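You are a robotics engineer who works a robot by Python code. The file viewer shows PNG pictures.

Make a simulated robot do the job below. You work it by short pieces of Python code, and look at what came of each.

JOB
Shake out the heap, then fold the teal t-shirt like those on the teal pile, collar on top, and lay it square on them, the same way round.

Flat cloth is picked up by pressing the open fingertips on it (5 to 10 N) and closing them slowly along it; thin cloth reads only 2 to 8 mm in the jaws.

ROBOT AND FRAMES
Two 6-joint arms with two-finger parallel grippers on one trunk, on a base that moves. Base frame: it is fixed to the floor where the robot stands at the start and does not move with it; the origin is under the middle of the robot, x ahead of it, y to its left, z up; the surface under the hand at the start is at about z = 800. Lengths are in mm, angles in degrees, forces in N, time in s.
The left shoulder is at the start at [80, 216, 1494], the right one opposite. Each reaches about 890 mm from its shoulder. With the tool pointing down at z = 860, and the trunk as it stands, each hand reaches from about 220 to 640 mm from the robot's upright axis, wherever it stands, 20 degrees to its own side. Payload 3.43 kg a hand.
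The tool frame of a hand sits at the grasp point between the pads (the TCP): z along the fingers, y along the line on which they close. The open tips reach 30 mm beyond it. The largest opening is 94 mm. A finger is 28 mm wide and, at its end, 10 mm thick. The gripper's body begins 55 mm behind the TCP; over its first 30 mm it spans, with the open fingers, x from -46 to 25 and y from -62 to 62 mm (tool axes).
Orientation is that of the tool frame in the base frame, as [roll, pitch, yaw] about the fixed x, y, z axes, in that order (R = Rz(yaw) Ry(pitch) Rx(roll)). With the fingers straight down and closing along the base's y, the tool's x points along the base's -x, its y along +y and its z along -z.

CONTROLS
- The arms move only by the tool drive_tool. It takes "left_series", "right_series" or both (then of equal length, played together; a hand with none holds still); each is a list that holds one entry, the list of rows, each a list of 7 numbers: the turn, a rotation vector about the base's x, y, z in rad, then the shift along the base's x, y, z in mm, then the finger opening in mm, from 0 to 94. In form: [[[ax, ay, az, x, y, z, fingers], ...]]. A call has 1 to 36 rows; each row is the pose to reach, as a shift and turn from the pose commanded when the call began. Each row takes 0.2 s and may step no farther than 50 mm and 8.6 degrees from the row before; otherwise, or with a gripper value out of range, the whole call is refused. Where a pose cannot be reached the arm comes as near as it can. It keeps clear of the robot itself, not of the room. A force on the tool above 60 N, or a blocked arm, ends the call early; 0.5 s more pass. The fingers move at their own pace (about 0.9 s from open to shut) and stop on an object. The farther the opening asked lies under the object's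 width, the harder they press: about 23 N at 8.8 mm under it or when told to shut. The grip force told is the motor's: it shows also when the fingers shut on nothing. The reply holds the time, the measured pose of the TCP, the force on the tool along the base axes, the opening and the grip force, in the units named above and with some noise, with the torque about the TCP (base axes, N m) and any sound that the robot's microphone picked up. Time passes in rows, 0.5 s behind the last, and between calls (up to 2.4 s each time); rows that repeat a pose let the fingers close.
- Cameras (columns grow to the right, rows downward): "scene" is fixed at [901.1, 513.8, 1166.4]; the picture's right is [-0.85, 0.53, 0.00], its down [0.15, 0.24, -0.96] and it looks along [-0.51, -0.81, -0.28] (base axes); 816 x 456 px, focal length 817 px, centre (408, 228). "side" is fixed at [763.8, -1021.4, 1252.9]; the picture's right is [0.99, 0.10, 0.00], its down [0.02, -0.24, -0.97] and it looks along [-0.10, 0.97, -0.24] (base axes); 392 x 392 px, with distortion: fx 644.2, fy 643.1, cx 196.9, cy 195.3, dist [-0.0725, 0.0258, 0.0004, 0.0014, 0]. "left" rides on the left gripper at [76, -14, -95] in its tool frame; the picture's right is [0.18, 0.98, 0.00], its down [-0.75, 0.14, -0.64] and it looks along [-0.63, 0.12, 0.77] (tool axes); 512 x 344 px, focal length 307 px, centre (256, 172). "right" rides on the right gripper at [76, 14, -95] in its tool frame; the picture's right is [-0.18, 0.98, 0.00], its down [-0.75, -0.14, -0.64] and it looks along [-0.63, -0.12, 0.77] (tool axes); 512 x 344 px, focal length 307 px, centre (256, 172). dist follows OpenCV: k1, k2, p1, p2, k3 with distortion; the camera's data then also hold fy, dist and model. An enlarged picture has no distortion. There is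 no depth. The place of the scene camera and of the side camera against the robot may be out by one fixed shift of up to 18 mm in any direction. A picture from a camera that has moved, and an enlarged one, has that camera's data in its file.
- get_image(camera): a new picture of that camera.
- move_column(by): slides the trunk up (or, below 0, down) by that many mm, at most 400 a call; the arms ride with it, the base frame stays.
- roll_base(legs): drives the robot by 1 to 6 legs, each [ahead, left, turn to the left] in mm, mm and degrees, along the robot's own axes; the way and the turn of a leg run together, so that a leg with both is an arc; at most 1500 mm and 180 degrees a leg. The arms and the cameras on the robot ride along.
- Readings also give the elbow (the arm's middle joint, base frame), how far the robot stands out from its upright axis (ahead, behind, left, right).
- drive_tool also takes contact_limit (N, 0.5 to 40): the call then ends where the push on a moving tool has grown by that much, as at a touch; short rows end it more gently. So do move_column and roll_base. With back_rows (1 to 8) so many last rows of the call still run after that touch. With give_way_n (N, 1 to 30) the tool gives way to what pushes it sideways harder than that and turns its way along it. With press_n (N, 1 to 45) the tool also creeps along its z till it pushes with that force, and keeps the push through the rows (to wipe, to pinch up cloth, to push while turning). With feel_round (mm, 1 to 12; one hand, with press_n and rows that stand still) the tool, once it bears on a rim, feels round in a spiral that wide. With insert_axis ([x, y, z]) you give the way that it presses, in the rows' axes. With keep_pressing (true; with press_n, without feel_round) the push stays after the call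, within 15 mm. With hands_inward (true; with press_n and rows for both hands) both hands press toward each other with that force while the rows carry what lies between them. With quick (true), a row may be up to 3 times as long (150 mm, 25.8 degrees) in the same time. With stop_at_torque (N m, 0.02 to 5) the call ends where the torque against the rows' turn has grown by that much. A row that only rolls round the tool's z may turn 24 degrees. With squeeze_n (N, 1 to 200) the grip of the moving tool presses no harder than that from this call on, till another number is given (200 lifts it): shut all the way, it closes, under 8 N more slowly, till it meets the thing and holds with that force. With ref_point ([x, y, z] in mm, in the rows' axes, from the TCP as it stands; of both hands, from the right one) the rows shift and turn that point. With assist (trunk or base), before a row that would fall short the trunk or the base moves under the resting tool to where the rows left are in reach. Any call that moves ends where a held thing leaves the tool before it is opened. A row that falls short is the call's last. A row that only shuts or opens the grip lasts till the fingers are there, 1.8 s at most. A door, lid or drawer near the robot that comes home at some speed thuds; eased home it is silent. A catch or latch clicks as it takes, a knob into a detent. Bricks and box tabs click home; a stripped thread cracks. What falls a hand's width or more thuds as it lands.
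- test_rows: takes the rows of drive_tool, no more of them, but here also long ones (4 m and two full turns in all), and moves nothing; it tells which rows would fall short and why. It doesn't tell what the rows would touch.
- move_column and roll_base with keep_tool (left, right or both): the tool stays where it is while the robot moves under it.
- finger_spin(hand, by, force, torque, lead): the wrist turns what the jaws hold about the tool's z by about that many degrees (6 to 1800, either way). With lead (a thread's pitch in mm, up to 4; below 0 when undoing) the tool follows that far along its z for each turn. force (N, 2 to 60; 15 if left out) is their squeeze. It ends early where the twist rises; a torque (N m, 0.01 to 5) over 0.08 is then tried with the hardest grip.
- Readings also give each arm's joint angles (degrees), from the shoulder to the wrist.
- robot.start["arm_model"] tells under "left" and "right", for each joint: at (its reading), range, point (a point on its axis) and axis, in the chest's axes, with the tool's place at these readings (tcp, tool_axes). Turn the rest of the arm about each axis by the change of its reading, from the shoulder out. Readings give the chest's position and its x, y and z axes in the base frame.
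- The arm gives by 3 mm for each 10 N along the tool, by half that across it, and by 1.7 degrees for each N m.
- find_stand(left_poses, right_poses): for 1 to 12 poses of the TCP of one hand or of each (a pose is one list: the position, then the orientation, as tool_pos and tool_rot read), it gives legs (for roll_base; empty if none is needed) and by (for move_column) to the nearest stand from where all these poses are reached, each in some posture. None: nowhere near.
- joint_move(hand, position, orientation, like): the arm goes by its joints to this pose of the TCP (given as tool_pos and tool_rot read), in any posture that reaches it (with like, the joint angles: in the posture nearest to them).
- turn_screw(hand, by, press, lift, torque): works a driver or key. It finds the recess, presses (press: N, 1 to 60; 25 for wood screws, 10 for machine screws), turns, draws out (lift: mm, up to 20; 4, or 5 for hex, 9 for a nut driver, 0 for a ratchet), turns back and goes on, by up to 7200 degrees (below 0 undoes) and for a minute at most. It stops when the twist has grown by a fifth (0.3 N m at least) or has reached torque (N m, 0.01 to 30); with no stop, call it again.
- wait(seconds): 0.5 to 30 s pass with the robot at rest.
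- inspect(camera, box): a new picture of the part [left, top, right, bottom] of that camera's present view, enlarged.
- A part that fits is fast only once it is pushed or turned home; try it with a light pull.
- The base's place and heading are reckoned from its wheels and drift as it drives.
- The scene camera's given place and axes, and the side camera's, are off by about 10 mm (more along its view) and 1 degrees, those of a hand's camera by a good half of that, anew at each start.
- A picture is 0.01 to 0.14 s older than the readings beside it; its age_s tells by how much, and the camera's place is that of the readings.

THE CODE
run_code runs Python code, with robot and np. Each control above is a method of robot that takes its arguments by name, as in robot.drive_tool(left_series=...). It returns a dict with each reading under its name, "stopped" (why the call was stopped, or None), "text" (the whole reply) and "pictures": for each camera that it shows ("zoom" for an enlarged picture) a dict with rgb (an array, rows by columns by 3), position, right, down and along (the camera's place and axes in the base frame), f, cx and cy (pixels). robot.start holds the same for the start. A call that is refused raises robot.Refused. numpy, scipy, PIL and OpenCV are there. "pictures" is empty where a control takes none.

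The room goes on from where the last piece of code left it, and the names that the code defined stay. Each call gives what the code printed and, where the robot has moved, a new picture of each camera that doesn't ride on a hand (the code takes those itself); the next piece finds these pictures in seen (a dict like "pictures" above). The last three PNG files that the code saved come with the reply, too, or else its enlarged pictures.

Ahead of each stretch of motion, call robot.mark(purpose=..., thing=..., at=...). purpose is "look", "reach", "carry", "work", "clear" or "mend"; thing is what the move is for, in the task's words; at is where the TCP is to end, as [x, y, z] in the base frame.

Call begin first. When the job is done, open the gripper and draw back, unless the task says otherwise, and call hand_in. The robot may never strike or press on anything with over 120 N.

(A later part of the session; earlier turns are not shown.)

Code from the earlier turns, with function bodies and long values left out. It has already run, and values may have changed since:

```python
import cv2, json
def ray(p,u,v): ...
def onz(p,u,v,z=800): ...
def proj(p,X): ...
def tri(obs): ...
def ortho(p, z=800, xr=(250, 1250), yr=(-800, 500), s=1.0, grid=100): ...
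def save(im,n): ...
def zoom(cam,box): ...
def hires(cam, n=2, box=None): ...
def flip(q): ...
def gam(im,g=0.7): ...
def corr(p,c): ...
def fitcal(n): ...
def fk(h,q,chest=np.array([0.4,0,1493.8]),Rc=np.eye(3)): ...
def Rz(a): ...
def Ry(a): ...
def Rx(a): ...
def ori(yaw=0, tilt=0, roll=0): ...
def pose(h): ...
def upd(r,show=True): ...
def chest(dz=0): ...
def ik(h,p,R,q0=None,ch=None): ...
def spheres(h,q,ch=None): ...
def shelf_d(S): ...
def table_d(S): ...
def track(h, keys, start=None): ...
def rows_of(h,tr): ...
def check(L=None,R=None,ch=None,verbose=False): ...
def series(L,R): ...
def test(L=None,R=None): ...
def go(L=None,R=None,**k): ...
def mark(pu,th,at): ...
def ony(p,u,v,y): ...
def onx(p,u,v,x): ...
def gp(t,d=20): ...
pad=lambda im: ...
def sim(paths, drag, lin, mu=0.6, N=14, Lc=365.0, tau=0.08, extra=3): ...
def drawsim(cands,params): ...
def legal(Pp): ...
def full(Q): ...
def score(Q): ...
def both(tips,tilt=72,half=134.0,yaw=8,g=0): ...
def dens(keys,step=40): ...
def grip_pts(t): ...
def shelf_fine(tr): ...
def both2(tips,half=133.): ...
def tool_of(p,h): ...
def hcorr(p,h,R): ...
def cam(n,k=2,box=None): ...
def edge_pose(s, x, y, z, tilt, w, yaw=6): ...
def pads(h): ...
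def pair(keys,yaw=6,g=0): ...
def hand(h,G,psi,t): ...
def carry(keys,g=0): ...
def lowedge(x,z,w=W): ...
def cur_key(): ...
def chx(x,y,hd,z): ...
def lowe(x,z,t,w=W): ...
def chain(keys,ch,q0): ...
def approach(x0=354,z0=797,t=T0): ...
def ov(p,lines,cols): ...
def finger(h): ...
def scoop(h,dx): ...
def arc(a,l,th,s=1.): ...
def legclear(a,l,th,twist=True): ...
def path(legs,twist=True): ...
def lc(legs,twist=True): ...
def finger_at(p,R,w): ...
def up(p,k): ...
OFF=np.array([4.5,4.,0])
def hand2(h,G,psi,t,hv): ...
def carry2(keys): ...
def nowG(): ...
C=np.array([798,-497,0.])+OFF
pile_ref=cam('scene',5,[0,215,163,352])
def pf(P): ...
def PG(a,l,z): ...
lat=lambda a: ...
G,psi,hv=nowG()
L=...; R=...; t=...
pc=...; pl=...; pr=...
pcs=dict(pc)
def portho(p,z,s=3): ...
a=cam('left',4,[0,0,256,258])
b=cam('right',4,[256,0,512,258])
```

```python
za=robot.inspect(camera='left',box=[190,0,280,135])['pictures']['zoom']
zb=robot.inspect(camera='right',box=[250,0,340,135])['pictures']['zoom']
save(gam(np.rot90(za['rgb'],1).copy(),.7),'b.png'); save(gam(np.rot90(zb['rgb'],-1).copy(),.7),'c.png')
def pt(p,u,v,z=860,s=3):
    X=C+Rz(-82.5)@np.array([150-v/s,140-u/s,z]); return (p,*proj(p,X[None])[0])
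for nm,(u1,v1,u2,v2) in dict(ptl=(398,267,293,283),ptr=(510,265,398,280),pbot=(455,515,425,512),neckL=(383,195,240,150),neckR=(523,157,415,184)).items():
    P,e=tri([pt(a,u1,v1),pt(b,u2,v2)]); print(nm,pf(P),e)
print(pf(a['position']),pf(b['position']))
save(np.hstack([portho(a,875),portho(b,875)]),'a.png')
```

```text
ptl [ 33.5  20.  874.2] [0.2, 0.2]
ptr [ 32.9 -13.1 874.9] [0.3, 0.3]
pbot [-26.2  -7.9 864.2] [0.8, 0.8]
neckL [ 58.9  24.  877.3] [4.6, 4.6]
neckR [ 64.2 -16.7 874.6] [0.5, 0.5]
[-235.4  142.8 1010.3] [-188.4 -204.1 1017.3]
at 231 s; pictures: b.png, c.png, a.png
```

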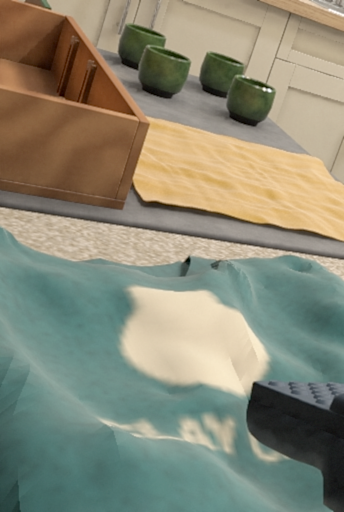

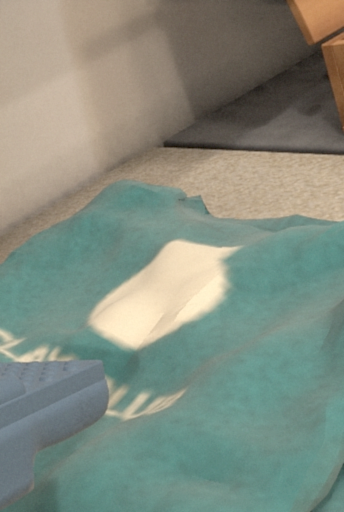

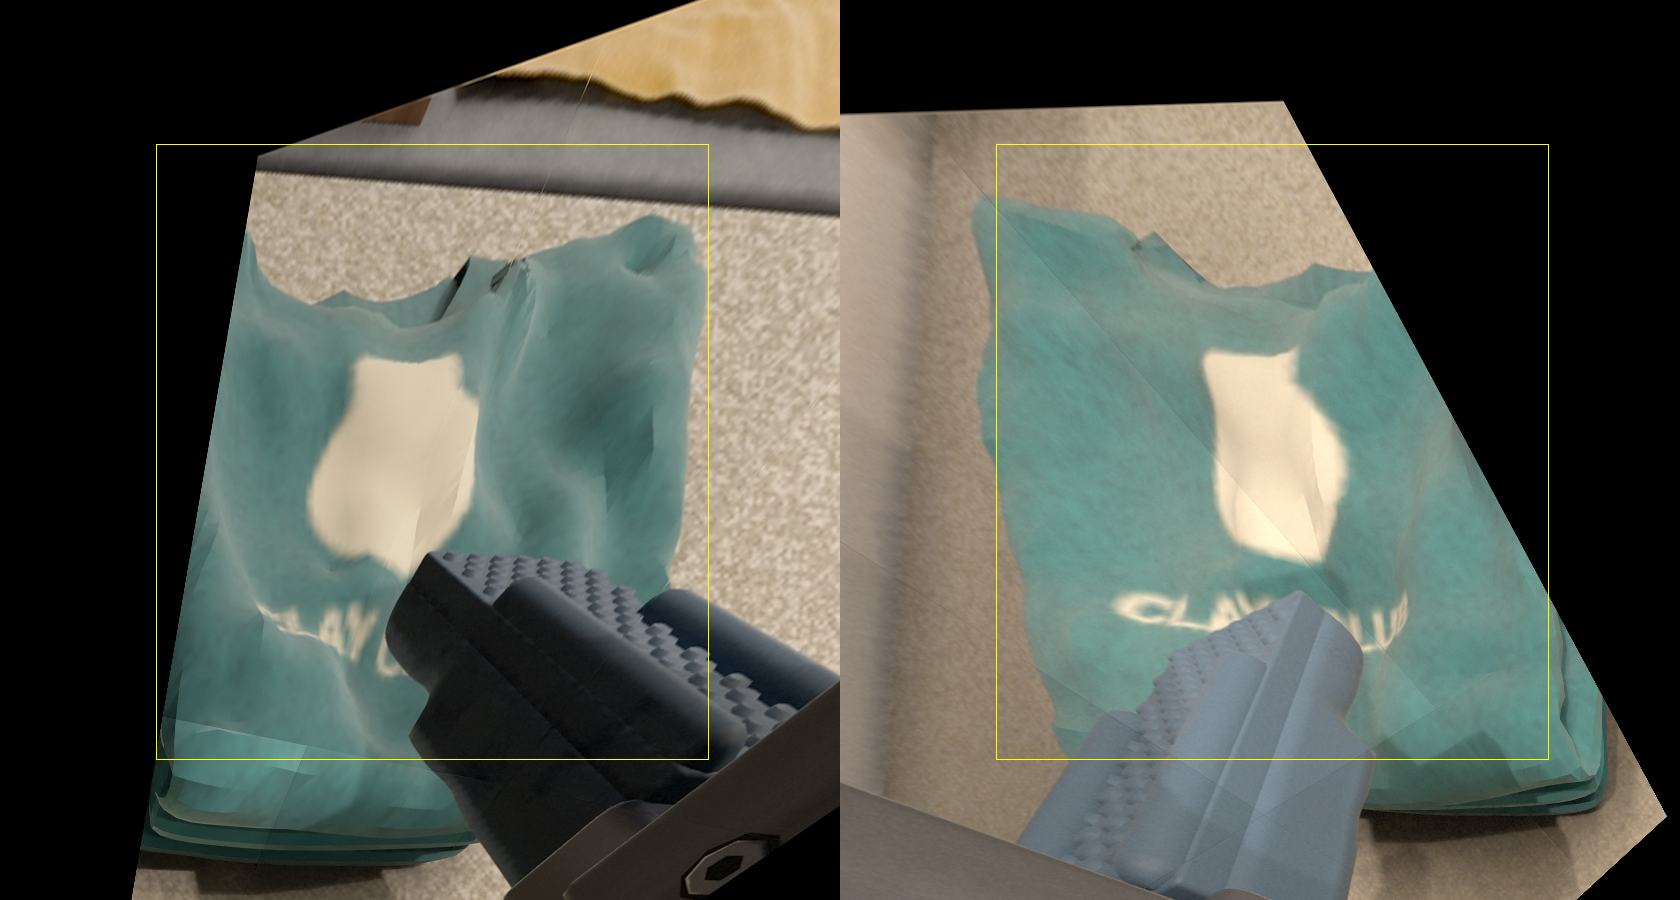

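```python
G,psi,hv=nowG()
L,R=carry2([(0,*G,psi,67,74,80),(5,690,-430,982,-66,66,74,80),(11,560,-480,985,-45,62,74,80)])
check(L,R); t=robot.test_rows(**series(L,R))['text']; print(t[:200])
if 'every row' in t:
    mark('clear','folded teal t-shirt',(L[-1][0]+R[-1][0])/2)
    r=go(L,R)
    pr=cam('right',2); pc=cam('scene',5,[0,215,163,352])
    save(gam(pr['rgb'],.6),'b.png'); save(gam(pc['rgb'],.6),'c.png')
```

```text
ik err 0.0 shelf 24 table 28 arms 72 steps [(29, np.float64(4.1)), (25, np.float64(4.1))] end q {'left': [-20.0, 2.0, 0.0, 134.0, -13.0, -76.0, -80.0], 'right': [-17.0, 4.0, 0.0, 133.0, 2.0, -74.0, -93.0]}
every row is in reach
t 234.6 stopped: None {}
  left [595.9, -406.9, 998.7] [117.5, -0.3, 37.2] F [0.2, -0.1, -1.3] w 79.8 0.1 q [-20.7, 2.0, 0.0, 134.2, -13.6, -74.9, -79.8]
  right [484.4, -520.7, 998.5] [-118.1, -0.6, -116.9] F [-1.7, 2.3, 2.2] w 80.0 0.2 q [-16.7, 3.7, 0.0, 132.5, 2.6, -74.4, -92.7]
at 235 s; pictures: scene, side, b.png, c.png
```

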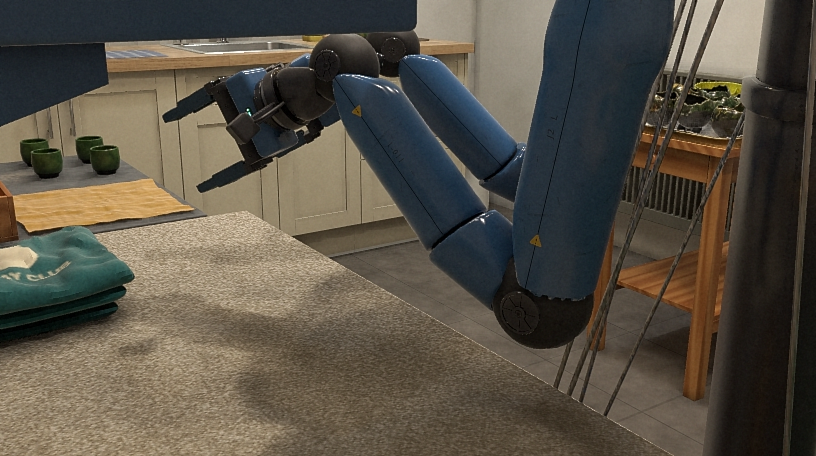

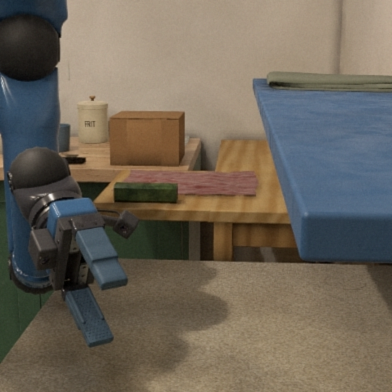

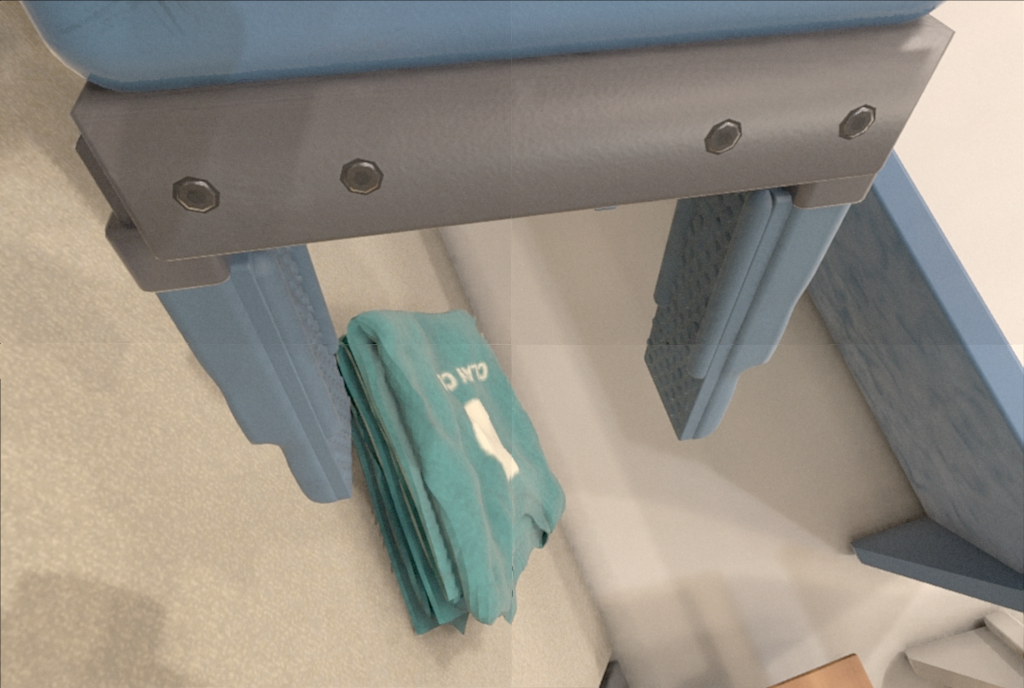

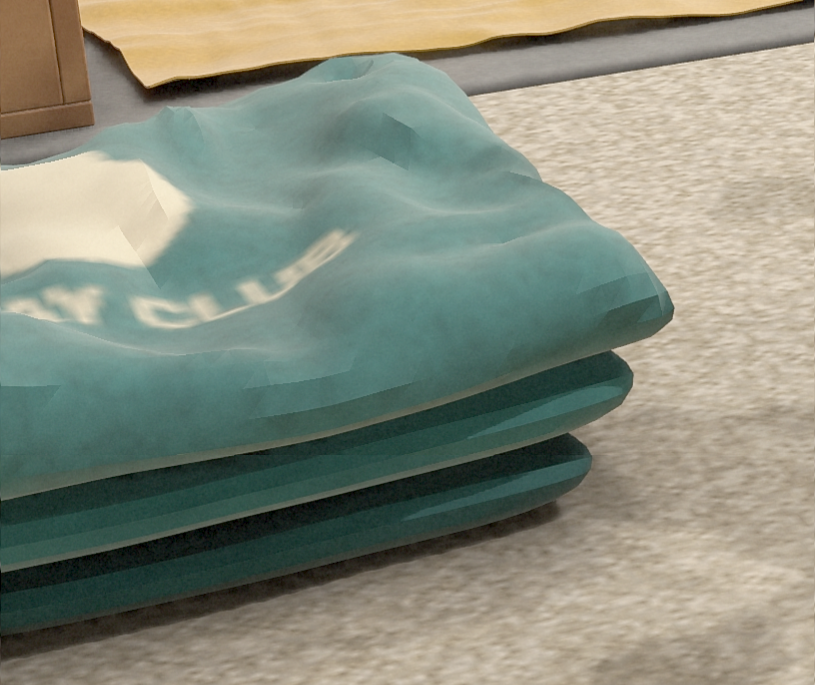

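```python
zb=robot.inspect(camera='right',box=[512-300-20,344-330,512-300+160,344-140])['pictures']['zoom']
b2=cam('right',5,[205,0,409,206])
im=gam(b2['rgb'],.65); M=cv2.getRotationMatrix2D((im.shape[1]/2,im.shape[0]/2),68,1.0)
save(cv2.warpAffine(im,M,(im.shape[1],im.shape[0])),'b.png')
# view on the near-side plane (lateral = -92), in mm
s=4; A,Z=np.meshgrid(np.arange(-130,130,1/s),np.arange(940,780,-1/s))
X=C+np.stack([A,np.full_like(A,-90),Z],-1)@Rz(-82.5).T
uv=proj(b2,X).astype(np.float32); o=np.ascontiguousarray(gam(cv2.remap(b2['rgb'],uv[...,0],uv[...,1],cv2.INTER_CUBIC),.65))
for a_ in range(-120,130,20): cv2.line(o,((a_+130)*s,o.shape[0]-25),((a_+130)*s,o.shape[0]),(255,255,0),1); cv2.putText(o,str(a_),((a_+130)*s+2,o.shape[0]-5),0,.45,(0,0,0),1)
for z_ in range(800,940,20): cv2.line(o,(0,(940-z_)*s),(25,(940-z_)*s),(255,255,0),1); cv2.putText(o,str(z_),(2,(940-z_)*s-3),0,.45,(0,0,0),1)
save(o,'a.png'); save(np.hstack([portho(b2,868),portho(b2,878)]),'c.png'); print(pf(b2['position']))
pc2=cam('scene',5,[0,215,163,352]); d=np.abs(pc2['rgb'].astype(int)-pile_ref['rgb'].astype(int))
print('pile corner before/after shown at same pixel?'); save(np.hstack([gam(pile_ref['rgb'],.6),gam(pc2['rgb'],.6)]),'c.png'); save(np.hstack([portho(b2,868),portho(b2,878)]),'b.png')
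```

```text
[  -2.3 -437.2 1030.5]
pile corner before/after shown at same pixel?
at 235 s; pictures: a.png, c.png, b.png
```

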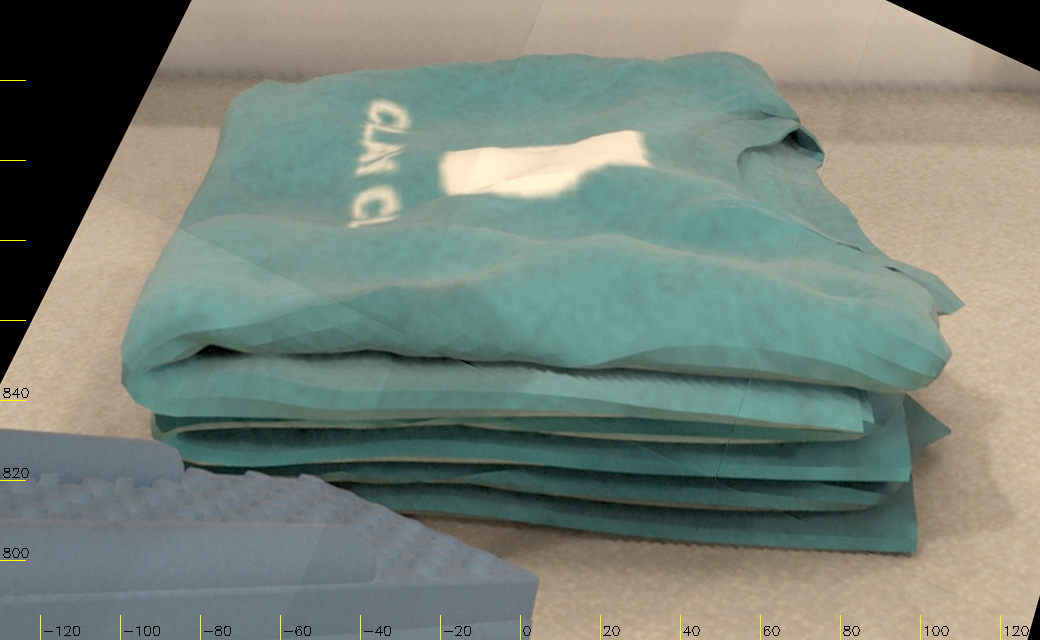

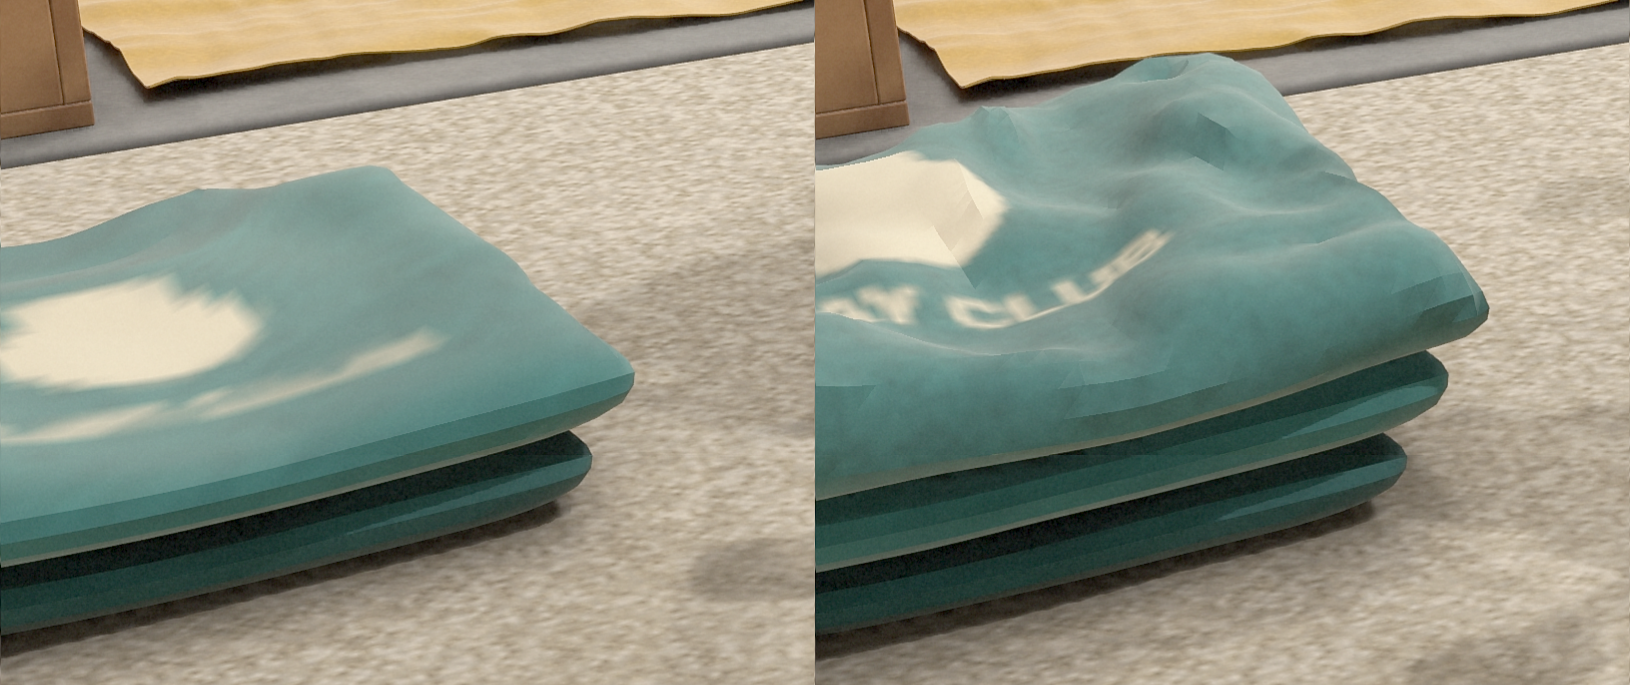

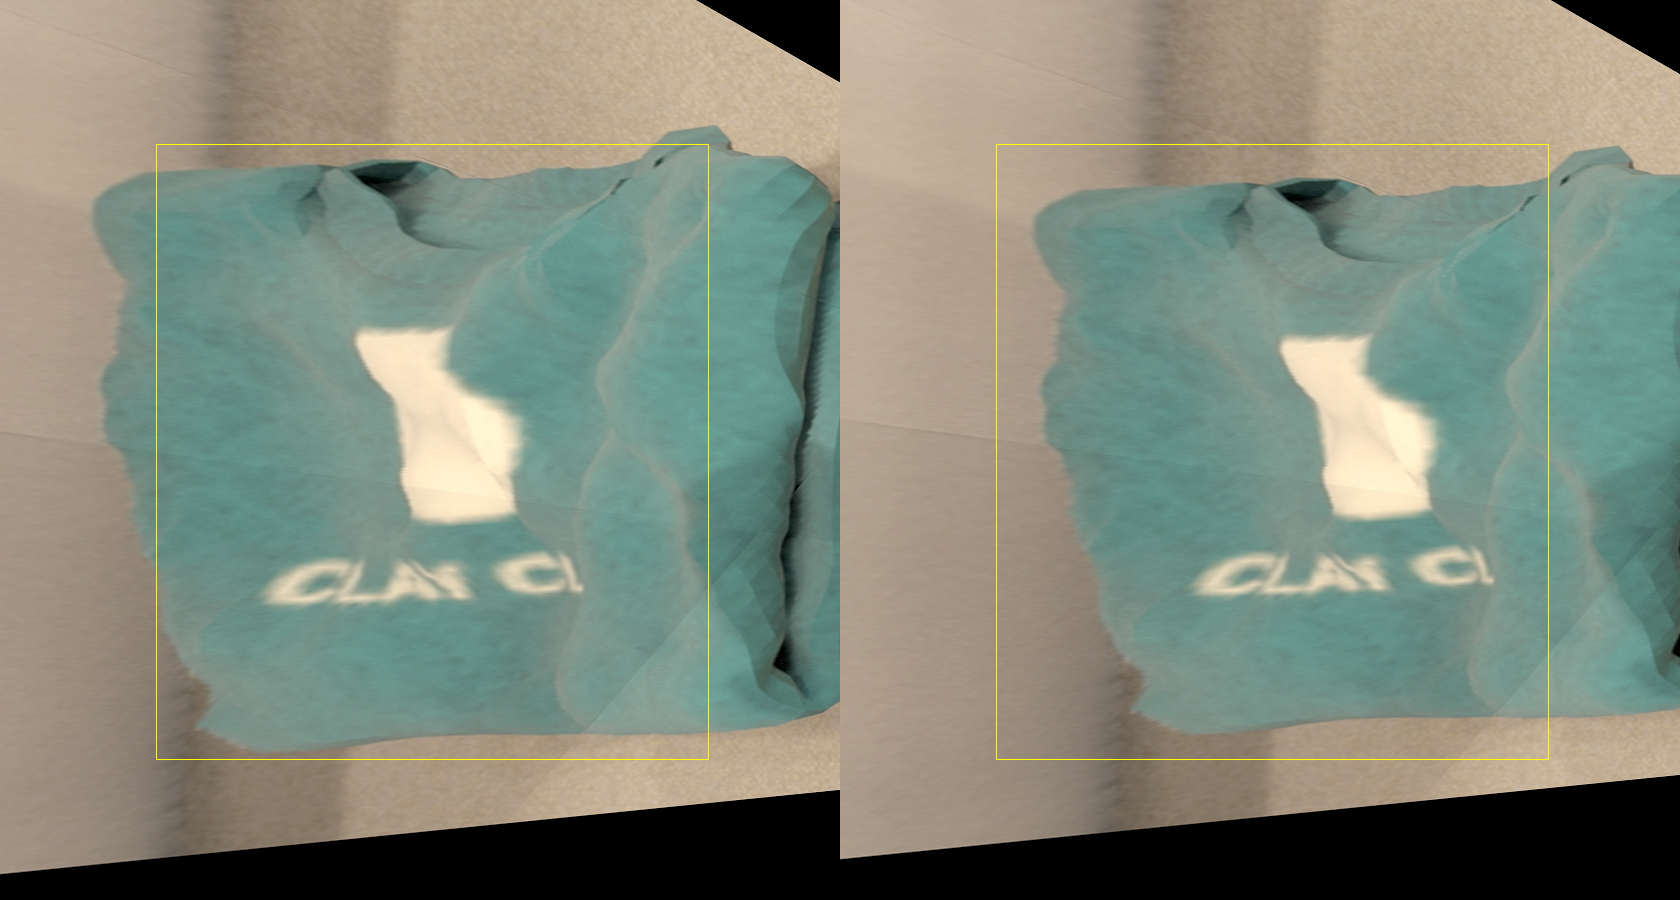

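Request:
hand_in()

```text
Handed in.
```

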